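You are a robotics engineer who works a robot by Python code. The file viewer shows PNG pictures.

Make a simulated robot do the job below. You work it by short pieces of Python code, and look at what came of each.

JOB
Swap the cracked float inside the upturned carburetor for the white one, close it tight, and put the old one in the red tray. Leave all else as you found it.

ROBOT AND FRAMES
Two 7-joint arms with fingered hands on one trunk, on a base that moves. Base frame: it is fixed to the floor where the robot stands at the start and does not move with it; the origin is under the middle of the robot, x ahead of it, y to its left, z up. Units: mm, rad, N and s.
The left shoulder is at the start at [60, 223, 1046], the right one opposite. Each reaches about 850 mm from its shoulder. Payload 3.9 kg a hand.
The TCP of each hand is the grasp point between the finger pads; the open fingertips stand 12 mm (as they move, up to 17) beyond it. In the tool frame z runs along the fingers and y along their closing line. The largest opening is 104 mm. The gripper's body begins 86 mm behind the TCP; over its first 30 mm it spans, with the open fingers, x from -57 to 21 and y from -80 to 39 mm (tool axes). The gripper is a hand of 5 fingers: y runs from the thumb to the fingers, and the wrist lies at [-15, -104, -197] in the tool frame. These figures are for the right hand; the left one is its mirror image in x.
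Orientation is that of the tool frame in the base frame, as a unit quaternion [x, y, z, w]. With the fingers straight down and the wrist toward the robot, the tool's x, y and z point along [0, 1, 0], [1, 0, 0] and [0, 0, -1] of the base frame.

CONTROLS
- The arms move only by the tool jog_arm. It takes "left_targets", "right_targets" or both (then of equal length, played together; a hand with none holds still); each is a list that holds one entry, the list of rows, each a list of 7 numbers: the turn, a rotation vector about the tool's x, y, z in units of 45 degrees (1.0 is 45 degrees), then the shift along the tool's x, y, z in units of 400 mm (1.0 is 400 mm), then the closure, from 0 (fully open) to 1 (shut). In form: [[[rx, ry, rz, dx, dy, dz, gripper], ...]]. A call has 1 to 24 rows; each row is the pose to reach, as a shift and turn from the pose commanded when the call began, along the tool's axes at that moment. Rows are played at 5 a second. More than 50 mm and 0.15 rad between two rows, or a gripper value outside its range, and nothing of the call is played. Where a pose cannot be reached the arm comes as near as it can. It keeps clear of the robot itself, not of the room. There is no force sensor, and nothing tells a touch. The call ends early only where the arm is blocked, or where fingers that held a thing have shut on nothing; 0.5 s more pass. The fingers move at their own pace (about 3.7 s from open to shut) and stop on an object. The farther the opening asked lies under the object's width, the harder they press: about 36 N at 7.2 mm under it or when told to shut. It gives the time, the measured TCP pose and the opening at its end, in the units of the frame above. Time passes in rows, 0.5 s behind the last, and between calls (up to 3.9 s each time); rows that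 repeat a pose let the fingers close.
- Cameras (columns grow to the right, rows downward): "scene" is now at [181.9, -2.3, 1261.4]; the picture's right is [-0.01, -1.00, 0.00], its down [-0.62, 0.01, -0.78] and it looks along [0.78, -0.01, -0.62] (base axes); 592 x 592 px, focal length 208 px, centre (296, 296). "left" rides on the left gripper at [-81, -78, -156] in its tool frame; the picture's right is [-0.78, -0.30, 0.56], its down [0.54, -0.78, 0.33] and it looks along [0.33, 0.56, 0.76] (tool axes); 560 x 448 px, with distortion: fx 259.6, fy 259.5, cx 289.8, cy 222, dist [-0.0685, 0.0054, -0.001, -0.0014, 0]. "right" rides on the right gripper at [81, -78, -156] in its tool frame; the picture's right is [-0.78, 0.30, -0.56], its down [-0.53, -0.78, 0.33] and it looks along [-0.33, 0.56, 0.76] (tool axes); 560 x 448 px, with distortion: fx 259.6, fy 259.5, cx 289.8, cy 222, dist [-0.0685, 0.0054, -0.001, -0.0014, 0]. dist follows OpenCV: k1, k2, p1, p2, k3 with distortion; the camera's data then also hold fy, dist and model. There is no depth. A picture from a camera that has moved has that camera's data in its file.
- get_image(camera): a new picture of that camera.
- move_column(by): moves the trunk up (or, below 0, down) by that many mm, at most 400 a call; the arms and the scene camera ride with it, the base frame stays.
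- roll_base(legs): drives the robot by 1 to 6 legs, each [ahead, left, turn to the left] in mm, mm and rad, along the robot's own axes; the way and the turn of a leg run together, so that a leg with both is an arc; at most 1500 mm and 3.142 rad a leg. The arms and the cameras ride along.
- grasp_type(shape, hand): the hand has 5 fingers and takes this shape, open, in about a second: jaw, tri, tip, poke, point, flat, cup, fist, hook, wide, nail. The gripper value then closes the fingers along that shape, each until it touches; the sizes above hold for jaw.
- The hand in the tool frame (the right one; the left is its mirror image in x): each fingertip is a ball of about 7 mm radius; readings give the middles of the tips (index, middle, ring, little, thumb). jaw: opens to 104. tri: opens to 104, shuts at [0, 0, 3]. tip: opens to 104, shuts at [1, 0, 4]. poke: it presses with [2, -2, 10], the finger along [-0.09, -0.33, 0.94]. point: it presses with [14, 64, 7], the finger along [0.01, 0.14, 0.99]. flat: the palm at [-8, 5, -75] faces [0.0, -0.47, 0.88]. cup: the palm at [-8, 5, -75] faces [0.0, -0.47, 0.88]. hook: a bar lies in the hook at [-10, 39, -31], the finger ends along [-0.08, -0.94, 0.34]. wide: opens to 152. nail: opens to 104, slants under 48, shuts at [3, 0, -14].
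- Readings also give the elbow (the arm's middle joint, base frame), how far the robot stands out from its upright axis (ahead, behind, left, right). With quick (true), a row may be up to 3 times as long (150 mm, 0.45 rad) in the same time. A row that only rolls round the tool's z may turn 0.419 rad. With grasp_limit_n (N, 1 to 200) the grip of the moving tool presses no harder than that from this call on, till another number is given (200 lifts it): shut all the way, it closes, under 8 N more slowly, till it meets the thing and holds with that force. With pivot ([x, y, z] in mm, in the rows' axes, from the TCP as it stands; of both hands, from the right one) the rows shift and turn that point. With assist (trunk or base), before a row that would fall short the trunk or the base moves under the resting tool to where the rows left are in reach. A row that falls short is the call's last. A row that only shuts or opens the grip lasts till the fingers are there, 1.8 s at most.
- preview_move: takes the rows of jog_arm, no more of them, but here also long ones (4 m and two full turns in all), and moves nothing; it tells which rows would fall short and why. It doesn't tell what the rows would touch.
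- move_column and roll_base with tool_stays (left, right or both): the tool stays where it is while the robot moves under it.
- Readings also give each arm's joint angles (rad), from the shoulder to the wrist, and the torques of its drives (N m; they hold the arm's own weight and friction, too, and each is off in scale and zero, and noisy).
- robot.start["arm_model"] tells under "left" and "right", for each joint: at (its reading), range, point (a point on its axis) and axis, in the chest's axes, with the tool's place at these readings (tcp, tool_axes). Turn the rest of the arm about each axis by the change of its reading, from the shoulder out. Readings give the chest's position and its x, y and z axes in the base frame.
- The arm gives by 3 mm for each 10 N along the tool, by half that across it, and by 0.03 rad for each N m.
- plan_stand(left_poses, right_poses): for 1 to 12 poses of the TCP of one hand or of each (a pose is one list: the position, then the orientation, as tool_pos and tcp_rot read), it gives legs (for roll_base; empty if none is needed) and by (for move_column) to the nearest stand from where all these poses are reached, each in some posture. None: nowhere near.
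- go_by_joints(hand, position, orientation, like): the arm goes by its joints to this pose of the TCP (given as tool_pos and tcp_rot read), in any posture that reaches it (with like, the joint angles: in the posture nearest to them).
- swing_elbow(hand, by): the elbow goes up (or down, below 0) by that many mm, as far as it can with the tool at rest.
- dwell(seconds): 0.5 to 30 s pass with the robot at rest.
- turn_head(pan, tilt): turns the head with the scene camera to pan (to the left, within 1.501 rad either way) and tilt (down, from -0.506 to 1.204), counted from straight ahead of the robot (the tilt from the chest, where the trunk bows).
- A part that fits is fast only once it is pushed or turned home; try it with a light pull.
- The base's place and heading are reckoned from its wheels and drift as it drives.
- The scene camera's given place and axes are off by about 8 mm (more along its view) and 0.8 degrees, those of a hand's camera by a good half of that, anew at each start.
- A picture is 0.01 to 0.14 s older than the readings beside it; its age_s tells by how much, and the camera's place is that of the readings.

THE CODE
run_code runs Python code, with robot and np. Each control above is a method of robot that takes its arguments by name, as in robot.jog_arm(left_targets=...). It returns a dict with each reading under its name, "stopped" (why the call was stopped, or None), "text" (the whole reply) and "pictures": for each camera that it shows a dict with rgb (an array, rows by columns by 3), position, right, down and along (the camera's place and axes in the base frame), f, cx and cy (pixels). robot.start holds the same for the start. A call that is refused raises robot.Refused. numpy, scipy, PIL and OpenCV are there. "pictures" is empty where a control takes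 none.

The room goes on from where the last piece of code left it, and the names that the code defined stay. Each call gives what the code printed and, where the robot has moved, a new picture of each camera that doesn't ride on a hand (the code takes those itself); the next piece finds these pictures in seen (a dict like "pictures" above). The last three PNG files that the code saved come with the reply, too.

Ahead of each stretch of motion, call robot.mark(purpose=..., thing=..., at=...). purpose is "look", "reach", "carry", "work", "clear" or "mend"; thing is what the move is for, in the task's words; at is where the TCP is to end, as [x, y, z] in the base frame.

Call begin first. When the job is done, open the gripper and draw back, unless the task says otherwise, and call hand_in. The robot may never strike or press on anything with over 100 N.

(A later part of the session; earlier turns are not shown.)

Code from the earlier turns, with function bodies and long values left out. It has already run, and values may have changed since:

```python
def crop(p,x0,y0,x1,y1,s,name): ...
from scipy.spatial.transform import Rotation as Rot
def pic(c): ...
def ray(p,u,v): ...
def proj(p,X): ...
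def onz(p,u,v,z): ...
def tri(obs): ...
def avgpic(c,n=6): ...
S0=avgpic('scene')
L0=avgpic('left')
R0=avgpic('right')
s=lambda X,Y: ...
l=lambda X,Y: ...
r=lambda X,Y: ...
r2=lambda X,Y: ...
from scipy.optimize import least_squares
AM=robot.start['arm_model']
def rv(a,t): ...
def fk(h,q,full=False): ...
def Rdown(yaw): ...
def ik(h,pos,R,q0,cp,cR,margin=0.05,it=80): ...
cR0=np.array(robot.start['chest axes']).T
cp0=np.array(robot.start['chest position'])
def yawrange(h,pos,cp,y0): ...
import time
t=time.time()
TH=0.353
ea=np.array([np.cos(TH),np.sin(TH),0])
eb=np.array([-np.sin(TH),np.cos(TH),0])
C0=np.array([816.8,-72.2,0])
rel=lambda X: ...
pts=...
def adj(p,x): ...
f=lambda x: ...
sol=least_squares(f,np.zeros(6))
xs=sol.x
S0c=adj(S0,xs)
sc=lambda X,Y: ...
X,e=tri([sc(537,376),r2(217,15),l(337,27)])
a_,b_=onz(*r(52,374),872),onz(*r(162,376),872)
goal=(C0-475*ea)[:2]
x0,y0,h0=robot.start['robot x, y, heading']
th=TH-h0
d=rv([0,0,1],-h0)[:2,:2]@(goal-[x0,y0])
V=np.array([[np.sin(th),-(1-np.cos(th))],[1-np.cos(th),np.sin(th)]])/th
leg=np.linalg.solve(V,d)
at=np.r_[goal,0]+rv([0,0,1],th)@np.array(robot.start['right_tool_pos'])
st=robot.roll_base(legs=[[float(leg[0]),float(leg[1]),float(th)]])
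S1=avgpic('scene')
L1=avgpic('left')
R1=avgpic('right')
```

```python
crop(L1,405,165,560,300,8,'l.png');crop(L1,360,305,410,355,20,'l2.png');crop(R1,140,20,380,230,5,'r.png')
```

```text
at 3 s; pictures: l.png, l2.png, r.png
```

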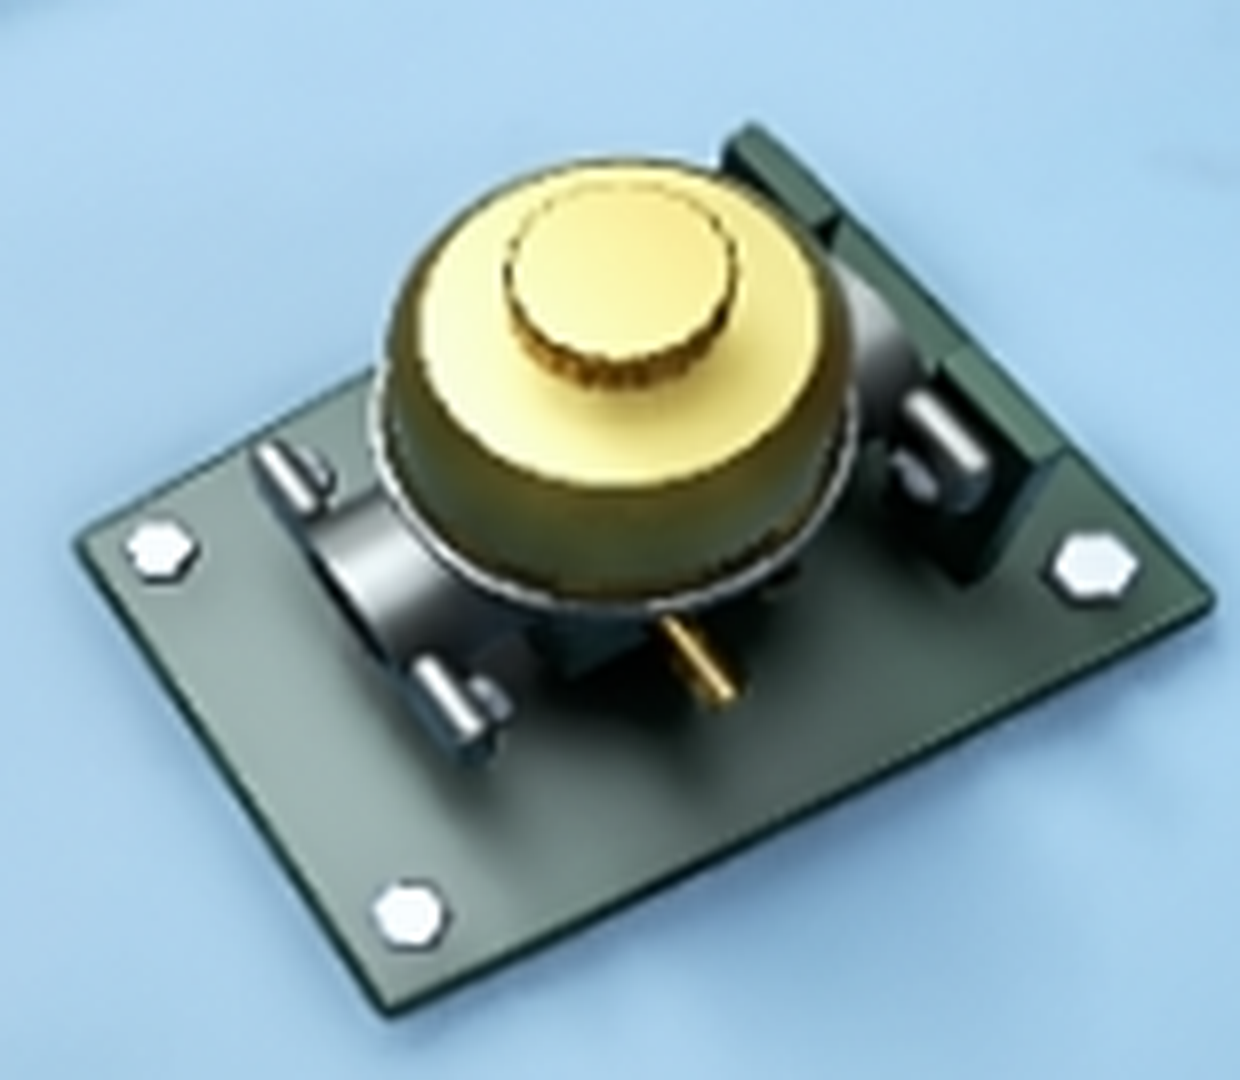

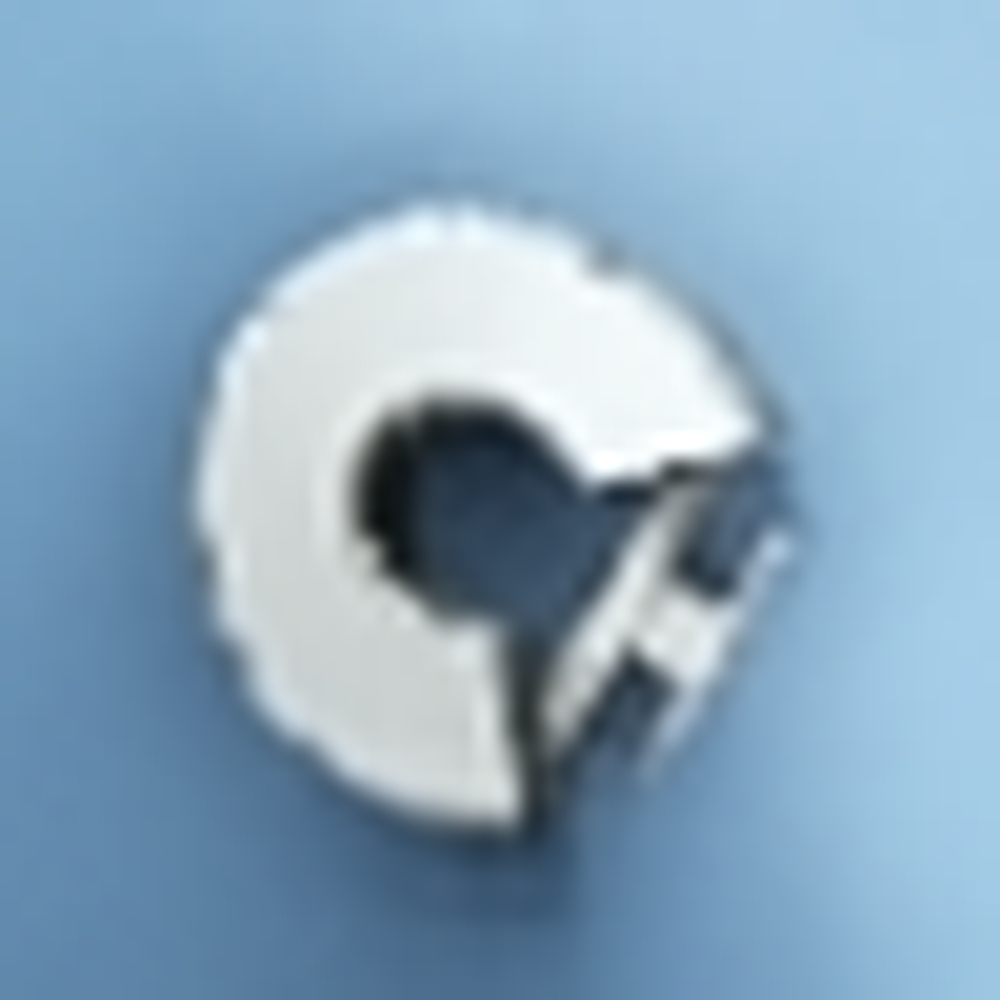

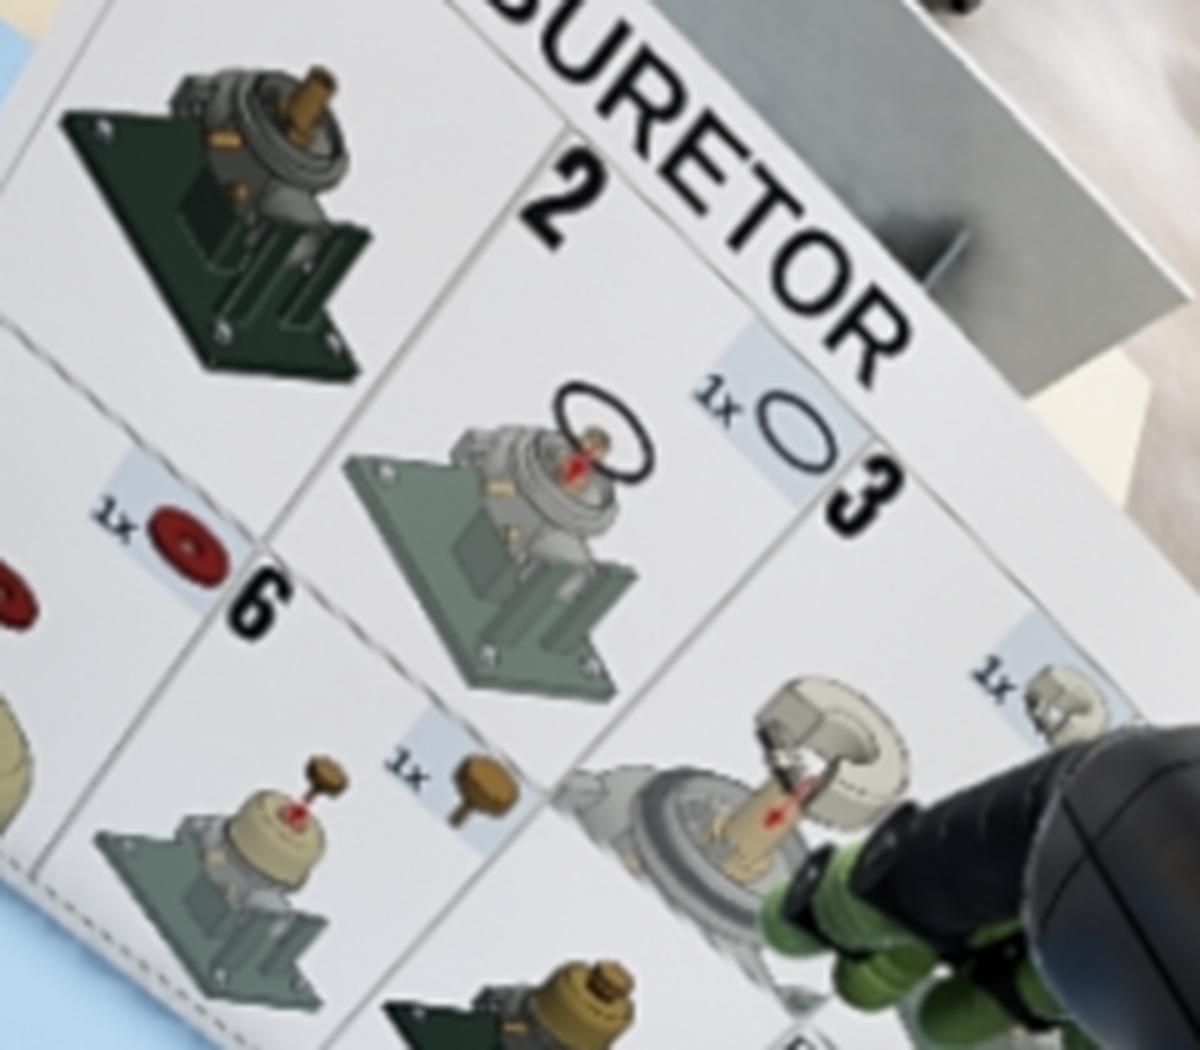

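```python
PICS={'S0':(S0,'scene',0),'L0':(L0,'left',0),'R0':(R0,'right',0),'S1':(S1,'scene',1),'L1':(L1,'left',1),'R1':(R1,'right',1)}
OBS=[]
def ob(pn,x0,y0,sc_,sig=0.5,**k):
    for n,(X,Y) in k.items():OBS.append((pn,n,x0+X/sc_,y0+Y/sc_,sig))
ob('S0',230,160,6,bFL=(454,724),bBL=(402,655),bFR=(646,681),knob=(530,464),sock=(393,499),dBR=(422,497),dBL=(161,523),dFL=(163,578),dFR=(443,545),cTR=(1047,68),n5=(537,376),w1=(602,441),w2=(643,366))
ob('L0',260,0,4,bFL=(533,472),bBL=(415,427),bFR=(688,285),knob=(473,147),sock=(264,264),dBR=(278,238),dBL=(72,449),dFL=(127,500),dFR=(350,276),w1=(440,43),n5=(337,27))
ob('R0',0,0,6,bFL=(673,447),bBL=(757,270),bFR=(1105,626),bBR=(1153,456),knob=(1025,68),sock=(1095,35),dBR=(1190,88))
ob('R0',200,0,6,cTR=(1282,267),w1=(261,221),w2=(408,156))
ob('S1',180,170,4,bFL=(377,781),bBL=(388,664),bFR=(603,778),bBR=(587,661),knob=(488,553),sock=(485,469),dBR=(528,461),dBL=(300,443),dFL=(264,507),dFR=(517,527),w1=(681,464),w2=(741,398),n5=(625,392))
ob('L1',405,165,8,sig=0.3,bFL=(410,913),bBL=(160,547),bFR=(1095,565),knob=(621,270))
ob('L1',0,0,2,sock=(798,268),dBR=(816,237),dBL=(641,329),dFL=(661,391),dFR=(853,300),w1=(982,173),w2=(1014,84),n5=(906,144))
ob('R1',0,0,2,sock=(160,156),dBL=(52,11),dFR=(139,225),bBR=(36,376),w1=(278,275),w2=(355,257),n5=(260,177))
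CAMX={'scene':np.zeros(6),'left':np.zeros(6),'right':np.zeros(6)};PTS={}
def odo(p,o):
    q=dict(p);Rz=rv([0,0,1],o[2]);c=C0
    q['position']=Rz@(p['position']-c)+c+[o[0],o[1],0]
    for k in('right','down','along'):q[k]=Rz@p[k]
    return q
def bundle(extra=None,verbose=True):
    names=sorted({o[1] for o in OBS if sum(1 for k in OBS if k[1]==o[1])>1});pn=sorted({o[0] for o in OBS})
    X0=[PTS[n] if n in PTS else tri([(PICS[o[0]][0],o[2],o[3]) for o in OBS if o[1]==n])[0] for n in names]
    cams=['scene','left','right']
    def un(x):
        cx={c:x[6*i:6*i+6] for i,c in enumerate(cams)};o=x[18:21];P=dict(zip(names,x[21:21+3*len(names)].reshape(-1,3)));px=dict(zip(pn,x[21+3*len(names):].reshape(-1,6)))
        return cx,o,P,px
    def f(x):
        cx,o,P,px=un(x);res=[]
        for k in pn:
            p,c,stn=PICS[k];q=adj(adj(p,cx[c]),px[k])
            if stn==0:q=odo(q,o)
            oo=[a for a in OBS if a[0]==k and a[1] in P]
            res.append(((proj(q,[P[a[1]] for a in oo])-[a[2:4] for a in oo])/np.array([[a[4]] for a in oo])).ravel())
        for k in pn:res+= [px[k][:3]/0.002,px[k][3:]/0.5]
        for c in cams:
            g=1 if c=='scene' else 0.55
            res+=[cx[c][:3]/(0.012*g),cx[c][3:]/(6*g)]
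        res.append(o/[6,6,0.01])
        bz=np.array([P[n][2] for n in('bFL','bBL','bFR','bBR')]);res.append((bz-bz.mean())/0.1)
        bz=np.array([P[n][2] for n in('dFL','dBL','dFR','dBR')]);res.append((bz-bz.mean())/0.2)
        if extra:res.append(extra(cx,P))
        return np.concatenate(res)
    x0=np.r_[CAMX['scene'],CAMX['left'],CAMX['right'],0,0,0,np.ravel(X0),np.zeros(6*len(pn))]
    sol=least_squares(f,x0,loss='soft_l1',x_scale='jac');cx,o,P,px=un(sol.x)
    sd=np.sqrt(np.diag(np.linalg.inv(sol.jac.T@sol.jac)));sc_,so,sP,_=un(sd)
    CAMX.update(cx);PTS.update(P)
    if verbose:
        for c in cams:print(c,cx[c][:3].round(4),cx[c][3:].round(1),'sd',sc_[c][:3].round(4),sc_[c][3:].round(1))
        print('odo',o.round(3),'rms',np.sqrt(np.mean(sol.fun**2)).round(2),'max',np.abs(sol.fun).max().round(1))
        for n in names:print(n,P[n].round(1),sP[n].round(1))
    return px
px=bundle()
```

```text
scene [-0.0008 -0.0234  0.0154] [-0.6 -7.2  4. ] sd [0.0042 0.0054 0.0053] [3.2 4.1 3.5]
left [-0.0011  0.     -0.0037] [-1.7  1.8  0.6] sd [0.0042 0.0041 0.005 ] [3.1 3.  2.6]
right [0.0015 0.0004 0.0057] [1.2 2.6 0.4] sd [0.0044 0.0043 0.0053] [3.1 3.4 2.7]
odo [ 3.072 -1.19  -0.   ] rms 0.41 max 2.0
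bBL [ 8.460e+02 -4.000e-01  8.707e+02] [3.2 3.6 5.9]
bBR [ 888.2 -115.1  870.7] [3.4 3.2 5.9]
bFL [769.3 -28.8 870.7] [3.  3.3 5.9]
bFR [ 811.2 -142.4  870.6] [3.  3.1 5.9]
cTR [1218.9 -469.4 1118.2] [18.6  7.8  5.5]
dBL [1055.4  179.   862.8] [5.1 5.6 6.3]
dBR [1087.4  -17.2  862.8] [5.3 3.9 6.3]
dFL [967.9 161.5 862.8] [4.4 5.2 6.3]
dFR [1002.2  -32.8  862.8] [4.3 3.6 6.3]
knob [828.5 -72.5 998.1] [2.9 3.  4.6]
n5 [1047.4  -96.9  967.5] [4.5 3.4 5.2]
sock [1041.2    4.   883.4] [4.6 3.9 6.1]
w1 [1032.9 -142.6  926.2] [4.3 3.3 5.6]
w2 [1064.4 -171.9  966.7] [4.6 3.3 5.2]
at 3 s; pictures: none, as the robot has not moved
```

```python
TH=0.355
ea=np.array([np.cos(TH),np.sin(TH),0]);eb=np.array([-np.sin(TH),np.cos(TH),0]);ez=np.array([0,0,1.])
CC=np.array([828.5,-72.5,0])
W=lambda a,b,z:CC+a*ea+b*eb+z*ez
rel=lambda X:np.array([(np.array(X)-CC)@ea,(np.array(X)-CC)@eb,X[2]]).round(1)
RY=lambda deg:Rdown(TH+np.radians(deg))
def meas(h,s_=None):
    s_=s_ or st
    return np.array(s_[h+'_tool_pos'],float),Rot.from_quat(s_[h+'_tcp_rot']).as_matrix()
def yawof(R):return (np.degrees(np.arctan2(R[1,1],R[0,1])-TH)+180)%360-180
CMD={h:meas(h) for h in('left','right')};GR={'left':0.,'right':0.}
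def mkrows(h,poses):
    p0,R0_=CMD[h];out=[]
    for p,R,g in poses:
        out.append([*map(float,Rot.from_matrix(R0_.T@R).as_rotvec()/(np.pi/4)),*map(float,R0_.T@(p-p0)/400),float(g)])
    return [out]
def ease(t,k=0.6):return (1-k)*t+k*(1-np.cos(np.pi*t))/2
def seg(a,b,n,k=0.6):
    (p0,R0_,g0),(p1,R1_,g1)=a,b;w=Rot.from_matrix(R0_.T@R1_).as_rotvec();o=[]
    for i in range(1,n+1):
        t=ease(i/n,k);o.append((p0+(p1-p0)*t,R0_@Rot.from_rotvec(w*t).as_matrix(),g0+(g1-g0)*t))
    return o
cur=lambda h:(CMD[h][0],CMD[h][1],GR[h])
LOG=[]
def show(hs=('left','right')):
    for h in hs:
        p,R=meas(h);pc,Rc=CMD[h]
        print(h,'t',st['time_s'],'rel',rel(p),'yaw %.1f'%yawof(R),'meas-cmd',(rel(p)-rel(pc)).round(1),Rot.from_matrix(R@Rc.T).as_rotvec().round(3),'w',st[h+'_width'],'stopped',st['stopped'])
        print('   q',st[h+'_joint angles'],'tq',st[h+'_joint torques'])
        print('   tips',st[h+'_fingertips'])
def play(left=None,right=None,quiet=False,**kw):
    global st
    a={}
    if left:a['left_targets']=mkrows('left',left)
    if right:a['right_targets']=mkrows('right',right)
    st=robot.jog_arm(**a,**kw);LOG.append({k:v for k,v in st.items() if k!='pictures'})
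    for h,ps in(('left',left),('right',right)):
        if ps:
            CMD[h]=(ps[-1][0].copy(),ps[-1][1].copy());GR[h]=ps[-1][2]
    if st['stopped']:print('STOPPED',st['text'])
    if not quiet:show([h for h,ps in(('left',left),('right',right)) if ps])
    return st['stopped']
def prev(left=None,right=None):
    a={}
    if left:a['left_targets']=mkrows('left',left)
    if right:a['right_targets']=mkrows('right',right)
    print(robot.preview_move(**a)['text'])
Lp=seg(cur('left'),(W(-50,260,1010),RY(-70),0),14)
Rp=seg(cur('right'),(W(0,-100,1085),RY(-40),0.4),14)
prev(Lp,Rp)
for u,v in [(505,270),(738,270),(621,183),(621,358)]:print(np.linalg.norm(onz(adj(L1,CAMX['left']),405+u/8,165+v/8,998.1)-PTS['knob']))
```

```text
every row is in reach
left fingertips at the last pose, as now bent (base frame): [[724.0, 105.0, 1007.0], [738.0, 115.0, 1006.0], [751.0, 126.0, 1010.0], [761.0, 138.0, 1029.0], [653.0, 198.0, 1008.0]]
right fingertips at the last pose, as now bent (base frame): [[921.0, -181.0, 1082.0], [916.0, -197.0, 1081.0], [911.0, -213.0, 1085.0], [904.0, -227.0, 1104.0], [809.0, -147.0, 1083.0]]
13.720314741344156
12.874566501512417
12.82032027956345
12.436315826518145
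at 3 s; pictures: scene
```

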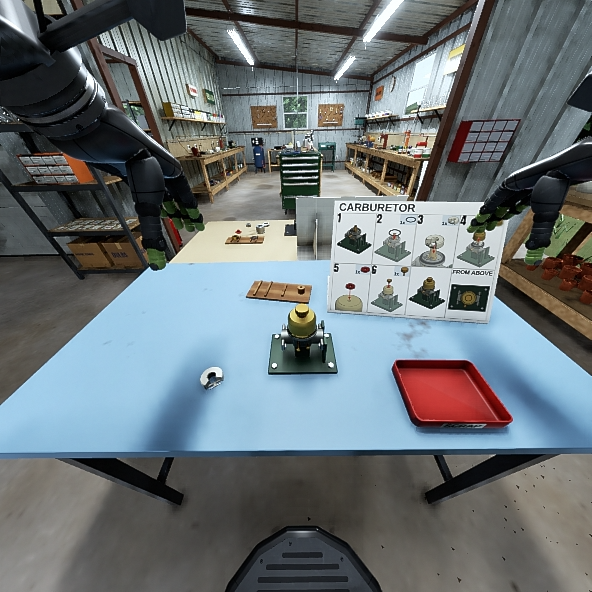

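```python
robot.mark(purpose='reach',thing='thumb screw of the carburetor',at=W(0,0,997).round().tolist())
st=robot.grasp_type(shape='tri',hand='right');show(['right'])
play(Lp,Rp)
S2=avgpic('scene');L2=avgpic('left');R2=avgpic('right')
crop(L2,0,0,560,448,2.5,'l.png');crop(R2,0,0,560,448,2.5,'r.png')
```

```text
right t 3.7 rel [  24.6 -326.4 1113.2] yaw 0.2 meas-cmd [ 2.6 -2.  -2. ] [ 0.     0.007 -0.002] w 102.3 stopped None
   q [1.799, 0.911, -0.693, 1.67, -1.908, 1.97, -2.609] tq [14.34, -0.89, 6.59, -0.72, -0.23, -0.42, 0.08]
   tips [[7.6, 58.2, 2.2], [-8.4, 58.9, 5.0], [-26.3, -7.2, -49.7], [-36.7, -9.4, -55.9], [-0.7, -59.3, 2.5]]
left t 7.8 rel [ -50.   262.3 1010.5] yaw -70.0 meas-cmd [0.  2.3 0.5] [0.002 0.001 0.   ] w 103.4 stopped None
   q [1.658, 1.129, -0.911, 1.847, 1.986, -1.552, -0.401] tq [10.34, 0.28, 6.66, -0.21, 0.4, 0.72, 0.08]
   tips [[-6.0, 57.9, 3.3], [11.3, 59.2, 4.0], [27.6, 60.2, -0.4], [43.6, 57.5, -18.9], [0.1, -58.6, 2.2]]
right t 7.8 rel [ 1.0000e+00 -1.0120e+02  1.0853e+03] yaw -39.9 meas-cmd [ 1.  -1.2  0.3] [-0.006  0.001  0.002] w 64.9 stopped None
   q [2.436, 0.412, -1.667, 1.702, -1.541, 1.904, -1.293] tq [14.47, 0.65, 7.27, -3.52, -0.67, 0.2, 0.07]
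   tips [[9.6, 38.8, 4.1], [-8.5, 37.9, 3.7], [-24.6, -6.3, -54.6], [-37.5, -9.2, -61.5], [0.6, -39.8, 4.8]]
at 8 s; pictures: scene, l.png, r.png
```

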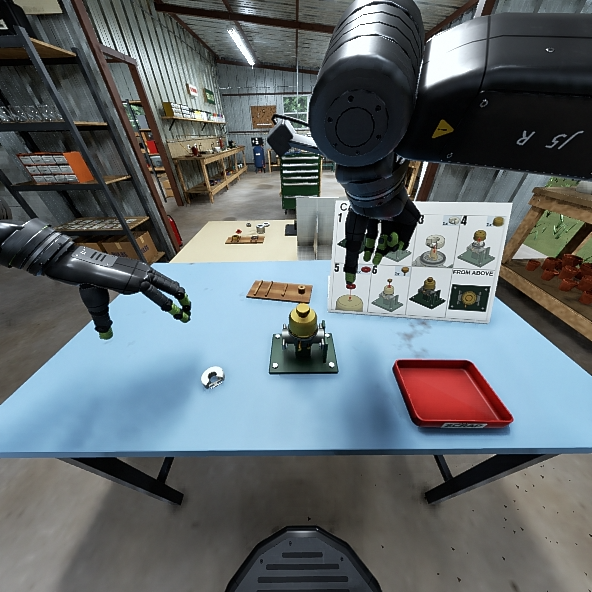

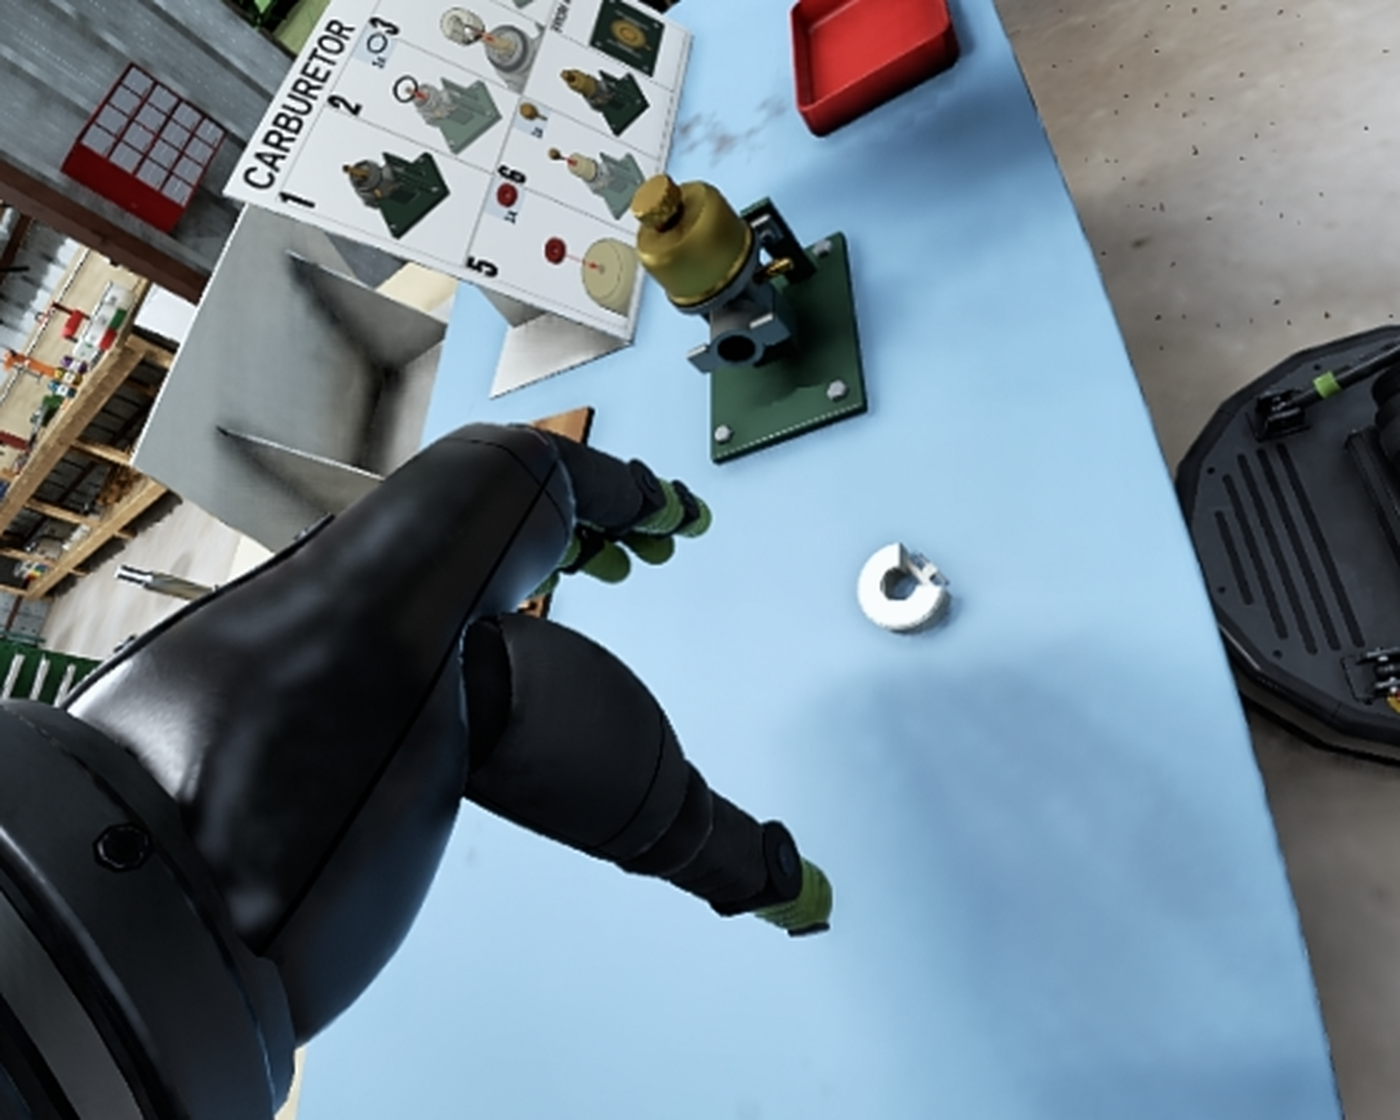

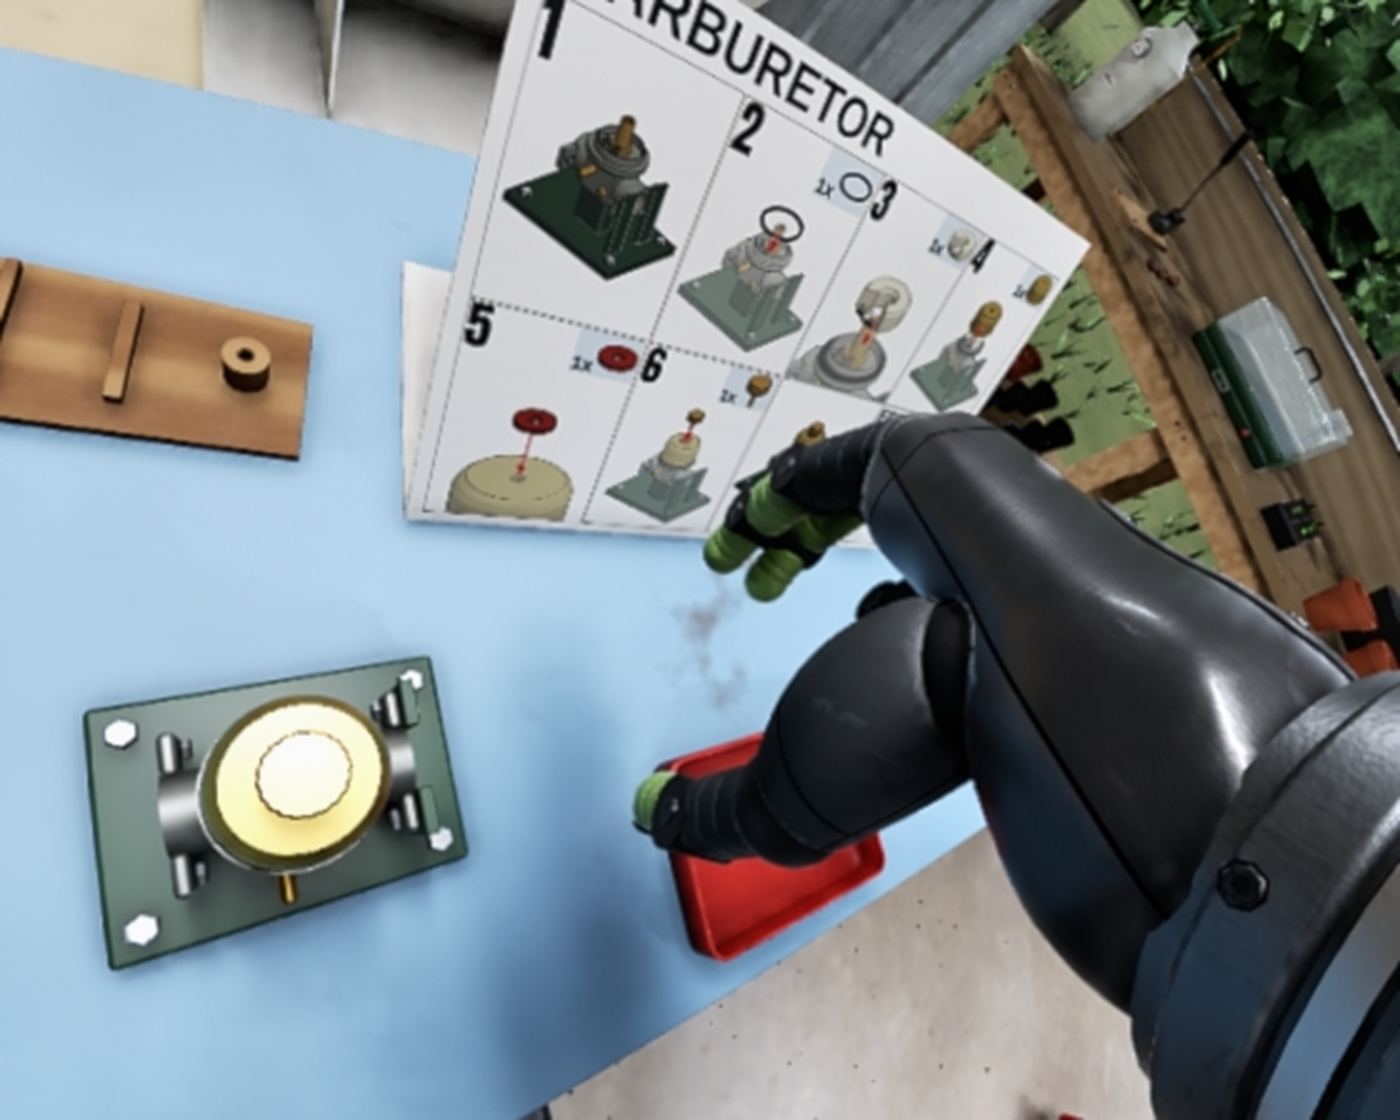

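```python
def camM(p):
    M=np.stack([p['right'],p['down'],p['along']],1);u,_,vt=np.linalg.svd(M);return u@vt
st1={'left_tool_pos':[746.4,70.4,1149.0],'left_tcp_rot':[0.57,0.822,0,0],'right_tool_pos':[961.9,-369.0,1115.2],'right_tcp_rot':[0.569,0.822,0,0]}
for h,ps in(('left',(L0,L1,L2)),('right',(R0,R1,R2))):
    for p,s_ in zip(ps,(robot.start,st1,st)):
        t,R=meas(h,s_);print(h,(R.T@(p['position']-t)).round(1),Rot.from_matrix(R.T@camM(p)).as_rotvec().round(4))
    t,R=CMD[h];print(h,'cmd',(R.T@(p['position']-t)).round(1),Rot.from_matrix(R.T@camM(p)).as_rotvec().round(4))
for p in (S1,S2,seen['scene'],pic('scene')):print(p['position'],p['along'],p['right'])
print(pic('right')['position'],R2['position'])
print(st['text'])
crop(L2,230,50,400,270,6,'l.png');crop(R2,20,250,200,400,7,'r.png')
```

```text
left [ -81.9  -75.9 -156.7] [-0.6732 -0.6735 -2.5078]
left [ -81.1  -78.  -155.1] [-0.6744 -0.6719 -2.5087]
left [ -80.8  -75.2 -155.6] [-0.6763 -0.6729 -2.5074]
left cmd [ -80.1  -77.1 -156.2] [-0.6765 -0.6702 -2.5075]
right [  81.2  -79.5 -156.1] [-0.6724  0.6731  2.5054]
right [  80.6  -78.1 -155.8] [-0.6737  0.6705  2.5065]
right [  81.3  -77.1 -155.5] [-0.6719  0.6716  2.5051]
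right cmd [  81.7  -75.9 -155.3] [-0.6779  0.6713  2.5002]
[ 539.2 -174.3 1261.8] [ 0.7389  0.2629 -0.6204] [ 0.3373 -0.9414  0.0028]
[ 540.3 -172.9 1261.2] [ 0.7383  0.262  -0.6215] [ 0.3371 -0.9414  0.0037]
[ 540.3 -172.9 1261.2] [ 0.7383  0.262  -0.6215] [ 0.3371 -0.9414  0.0037]
[ 540.3 -172.9 1261.2] [ 0.7383  0.262  -0.6215] [ 0.3371 -0.9414  0.0037]
[ 819.3  -63.8 1240.3] [ 819.3  -63.8 1240.3]
time_s: 7.8
left_tool_pos: [690.4, 156.1, 1010.5]
left_tcp_rot: [0.939, 0.345, 0.0, -0.001]
left_width: 103.4
left_shape: jaw
left_fingertips: [[-6.0, 57.9, 3.3], [11.3, 59.2, 4.0], [27.6, 60.2, -0.4], [43.6, 57.5, -18.9], [0.1, -58.6, 2.2]]
left_joint angles: [1.658, 1.129, -0.911, 1.847, 1.986, -1.552, -0.401]
left_joint torques: [10.34, 0.28, 6.66, -0.21, 0.4, 0.72, 0.08]
left_elbow: [390.3, 321.8, 1046.0]
right_tool_pos: [864.6, -167.1, 1085.3]
right_tcp_rot: [0.817, 0.577, -0.002, 0.002]
right_width: 64.9
right_shape: tri
right_fingertips: [[9.6, 38.8, 4.1], [-8.5, 37.9, 3.7], [-24.6, -6.3, -54.6], [-37.5, -9.2, -61.5], [0.6, -39.8, 4.8]]
right_joint angles: [2.436, 0.412, -1.667, 1.702, -1.541, 1.904, -1.293]
right_joint torques: [14.47, 0.65, 7.27, -3.52, -0.67, 0.2, 0.07]
right_elbow: [768.4, -447.7, 1238.9]
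left joints allow a turn about the tool's z of: [2.443, -3.665]
right joints allow a turn about the tool's z of: [1.222, -1.571]
trunk travel left (down, up): [-171.0, 221.0]
robot x, y, heading: [371.5, -234.9, 0.355]
stands out: [543.0, 425.0, 590.0, 397.0]
chest position: [391.3, -228.0, 1051.0]
chest axes: [[0.9222, 0.3446, -0.1753], [-0.3502, 0.9367, -0.0012], [0.1638, 0.0625, 0.9845]]
head pan, tilt: [-0.014, 0.494]
at 8 s; pictures: l.png, r.png
```

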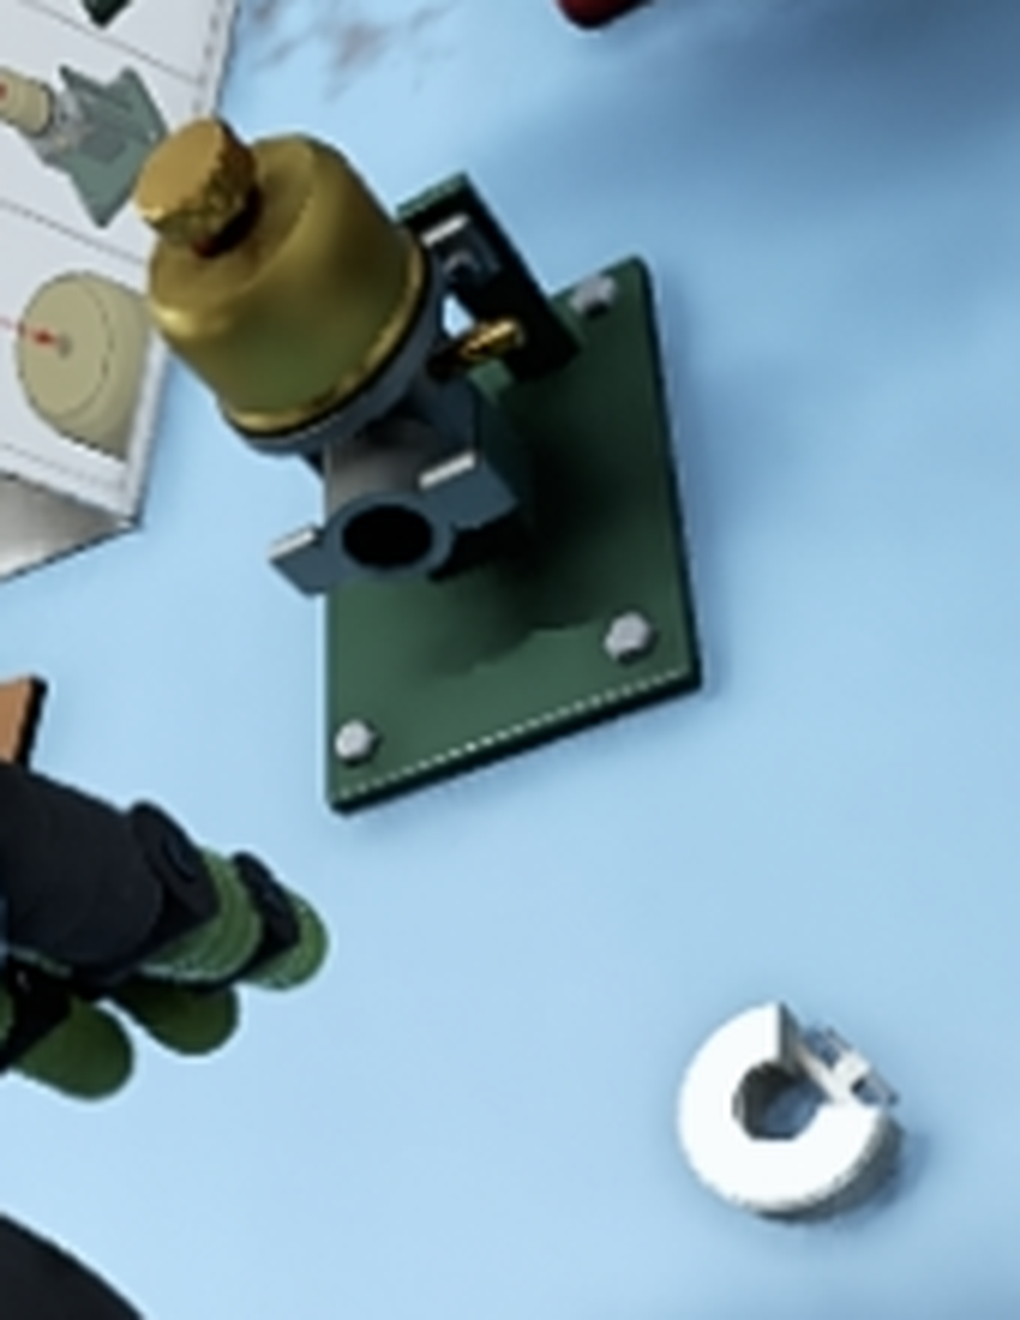

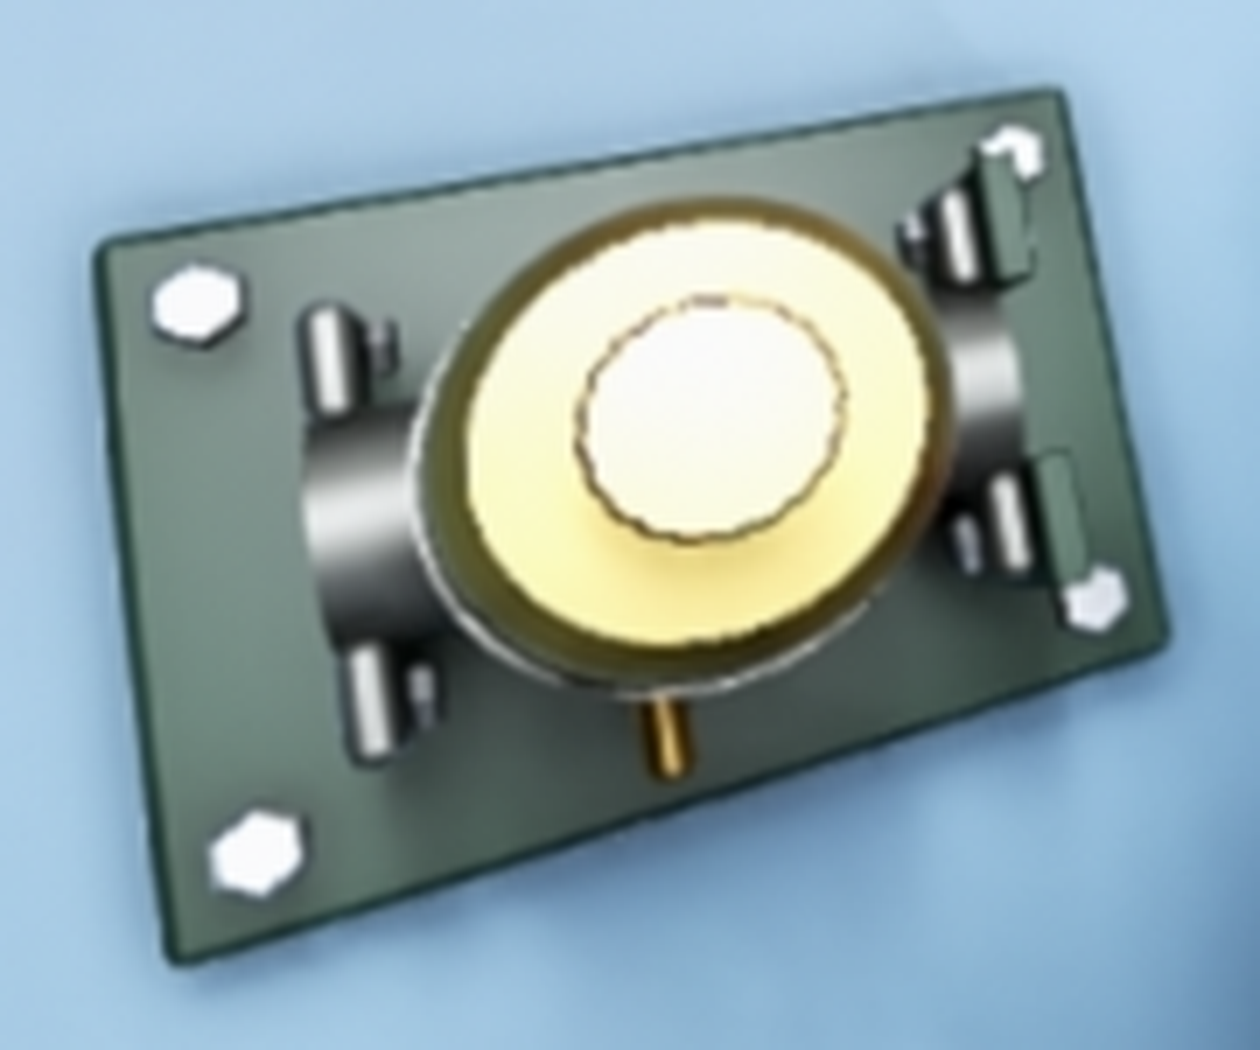

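```python
PICS.update(L2=(L2,'left',1),R2=(R2,'right',1))
ob('L2',230,50,6,sig=0.3,bFL=(627,633),bBL=(353,738),bFR=(594,291),knob=(180,172),dBR=(38,679))
ob('L2',0,0,2.5,w1=(555,250),w2=(507,195),n5=(483,267))
ob('R2',20,250,7,sig=0.25,bFL=(257,852),bBL=(197,303),bFR=(1095,599),bBR=(1011,155),knob=(712,420))
ob('R2',0,0,2.5,w1=(535,420),w2=(617,356),n5=(479,326),sock=(246,355),dBR=(312,324),dFR=(299,456),cTR=(1089,244))
px=bundle()
print({k:v.round(3) for k,v in px.items()})
K=PTS['knob']
prev(right=[(np.r_[K[:2],1035],RY(-90),0.55)]+[(np.r_[K[:2],997],RY(y),0.55) for y in (-90,-100,-110,-100,-60,-30,0,30,50,60,70)])
```

```text
scene [-0.001  -0.0171  0.0169] [ 1.2 -8.7  6.1] sd [0.0039 0.0043 0.0041] [2.5 3.3 2.8]
left [ 0.0018  0.0047 -0.0008] [-0.6 -2.4  1.4] sd [0.0031 0.0029 0.0031] [1.9 1.8 2.4]
right [-0.0038  0.0049  0.0084] [3.8 2.8 1.4] sd [0.003  0.0033 0.0034] [2.1 1.8 2.3]
odo [ 5.088e+00  1.489e+00 -1.000e-03] rms 5.85 max 89.4
bBL [850.5  -4.5 870.3] [1.1 1.3 3.1]
bBR [ 892.1 -118.6  870.3] [1.3 1.4 3.1]
bFL [773.7 -32.2 870.3] [1.2 1.4 3.1]
bFR [ 814.7 -146.3  870.2] [1.3 1.6 3.1]
cTR [1222.3 -475.4 1118. ] [4.1 3.6 3.5]
dBL [1060.5  173.2  862.6] [2.  1.9 3.5]
dBR [1091.4  -23.   862.7] [2.3 1.5 3.5]
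dFL [972.8 156.6 862.6] [1.9 1.7 3.5]
dFR [1006.3  -37.9  862.7] [1.6 1.4 3.5]
knob [832.6 -75.6 997.7] [1.2 1.3 3. ]
n5 [1050.8 -101.8  967.9] [1.5 1.5 3.1]
sock [1045.5   -1.1  883.1] [1.6 1.4 3.4]
w1 [1036.2 -147.4  926.7] [1.5 1.5 3.2]
w2 [1067.4 -176.7  967.6] [1.6 1.6 3.2]
{'L0': array([ 0.   , -0.   , -0.   , -0.038,  0.043,  0.057]), 'L1': array([ 0.   ,  0.002,  0.001, -0.   ,  0.058,  0.152]), 'L2': array([-0.   , -0.   , -0.001,  0.025, -0.152, -0.184]), 'R0': array([ 0.   , -0.   ,  0.   , -0.029,  0.034,  0.061]), 'R1': array([0.   , 0.   , 0.   , 0.134, 0.031, 0.046]), 'R2': array([-0.001, -0.   ,  0.   , -0.043, -0.017, -0.077]), 'S0': array([ 0.   ,  0.   , -0.   ,  0.044, -0.04 , -0.008]), 'S1': array([-0.   , -0.   ,  0.001, -0.036,  0.006,  0.037])}
right hand would fall short: row 12 (row 12: joint 7 at its end (1 is at the shoulder); short by 1.0 mm and 0.105 rad; another posture of the arm reaches the last pose; with assist the robot looks for a place from which the rows are in reach)
right fingertips at the last pose, as now bent (base frame): [[825.0, -37.0, 993.0], [843.0, -38.0, 993.0], [859.0, -83.0, 1052.0], [871.0, -85.0, 1059.0], [834.0, -115.0, 993.0]]
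at 8 s; pictures: scene
```

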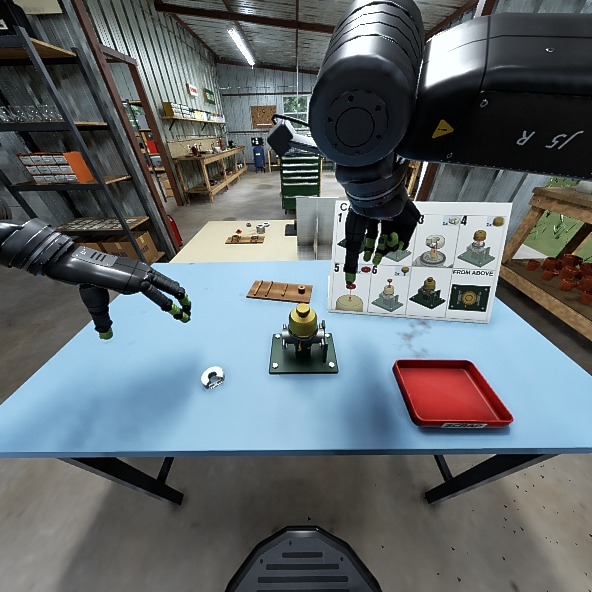

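```python
OBS[:]=[(o[0],'dFR',*o[2:]) if o[:2]==('L2','dBR') else o for o in OBS]
px=bundle();K=PTS['knob'];CC=np.r_[K[:2],0]
play(right=seg(cur('right'),(W(0,0,1028),RY(-100),0.55),11))
R3=avgpic('right');L3=avgpic('left')
crop(R3,0,0,560,448,2.5,'r.png');crop(R3,150,200,330,380,7,'r2.png');crop(L3,180,0,400,200,6,'l.png')
```

```text
scene [-0.0015 -0.0159  0.0157] [ 0.5 -8.7  5.8] sd [0.0038 0.0043 0.0041] [2.5 3.2 2.8]
left [ 0.003   0.0058 -0.0015] [-1.  -1.5  1.8] sd [0.003  0.0029 0.0031] [1.9 1.7 2.4]
right [-0.0044  0.0063  0.0082] [3.3 2.6 1.1] sd [0.003  0.0034 0.0034] [2.1 1.8 2.3]
odo [4.415 1.724 0.   ] rms 0.51 max 1.9
bBL [850.4  -4.3 869.8] [1.1 1.3 3.1]
bBR [ 892.2 -118.6  869.7] [1.3 1.4 3.1]
bFL [773.6 -32.  869.8] [1.1 1.3 3.1]
bFR [ 814.7 -146.3  869.7] [1.3 1.6 3.1]
cTR [1222.7 -475.3 1118.4] [4.1 3.6 3.4]
dBL [1061.9  174.7  860.3] [1.9 1.8 3.4]
dBR [1094.7  -21.9  860.4] [2.1 1.5 3.4]
dFL [974.1 157.7 860.4] [1.8 1.6 3.4]
dFR [1007.5  -37.2  860.4] [1.6 1.4 3.4]
knob [832.5 -75.3 997.3] [1.1 1.3 2.9]
n5 [1051.1 -101.6  967.4] [1.5 1.5 3.1]
sock [ 1.0462e+03 -7.0000e-01  8.8210e+02] [1.6 1.4 3.3]
w1 [1036.5 -147.4  926.2] [1.5 1.5 3.1]
w2 [1067.7 -176.6  967.2] [1.6 1.6 3.1]
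right t 10.7 rel [ 1.6000e+00 -7.0000e-01  1.0285e+03] yaw -100.2 meas-cmd [ 1.6 -0.7  0.5] [ 0.001 -0.006 -0.004] w 47.5 stopped None
   q [2.485, -0.19, -2.18, 1.058, -0.871, 2.007, -0.504] tq [15.75, 7.55, 4.65, -4.41, -0.34, 0.54, 0.04]
   tips [[7.3, 30.3, 4.0], [-9.6, 30.3, 3.8], [-24.6, -6.3, -54.6], [-36.6, -8.1, -61.8], [0.1, -32.1, 3.3]]
at 11 s; pictures: scene, r.png, r2.png, l.png
```

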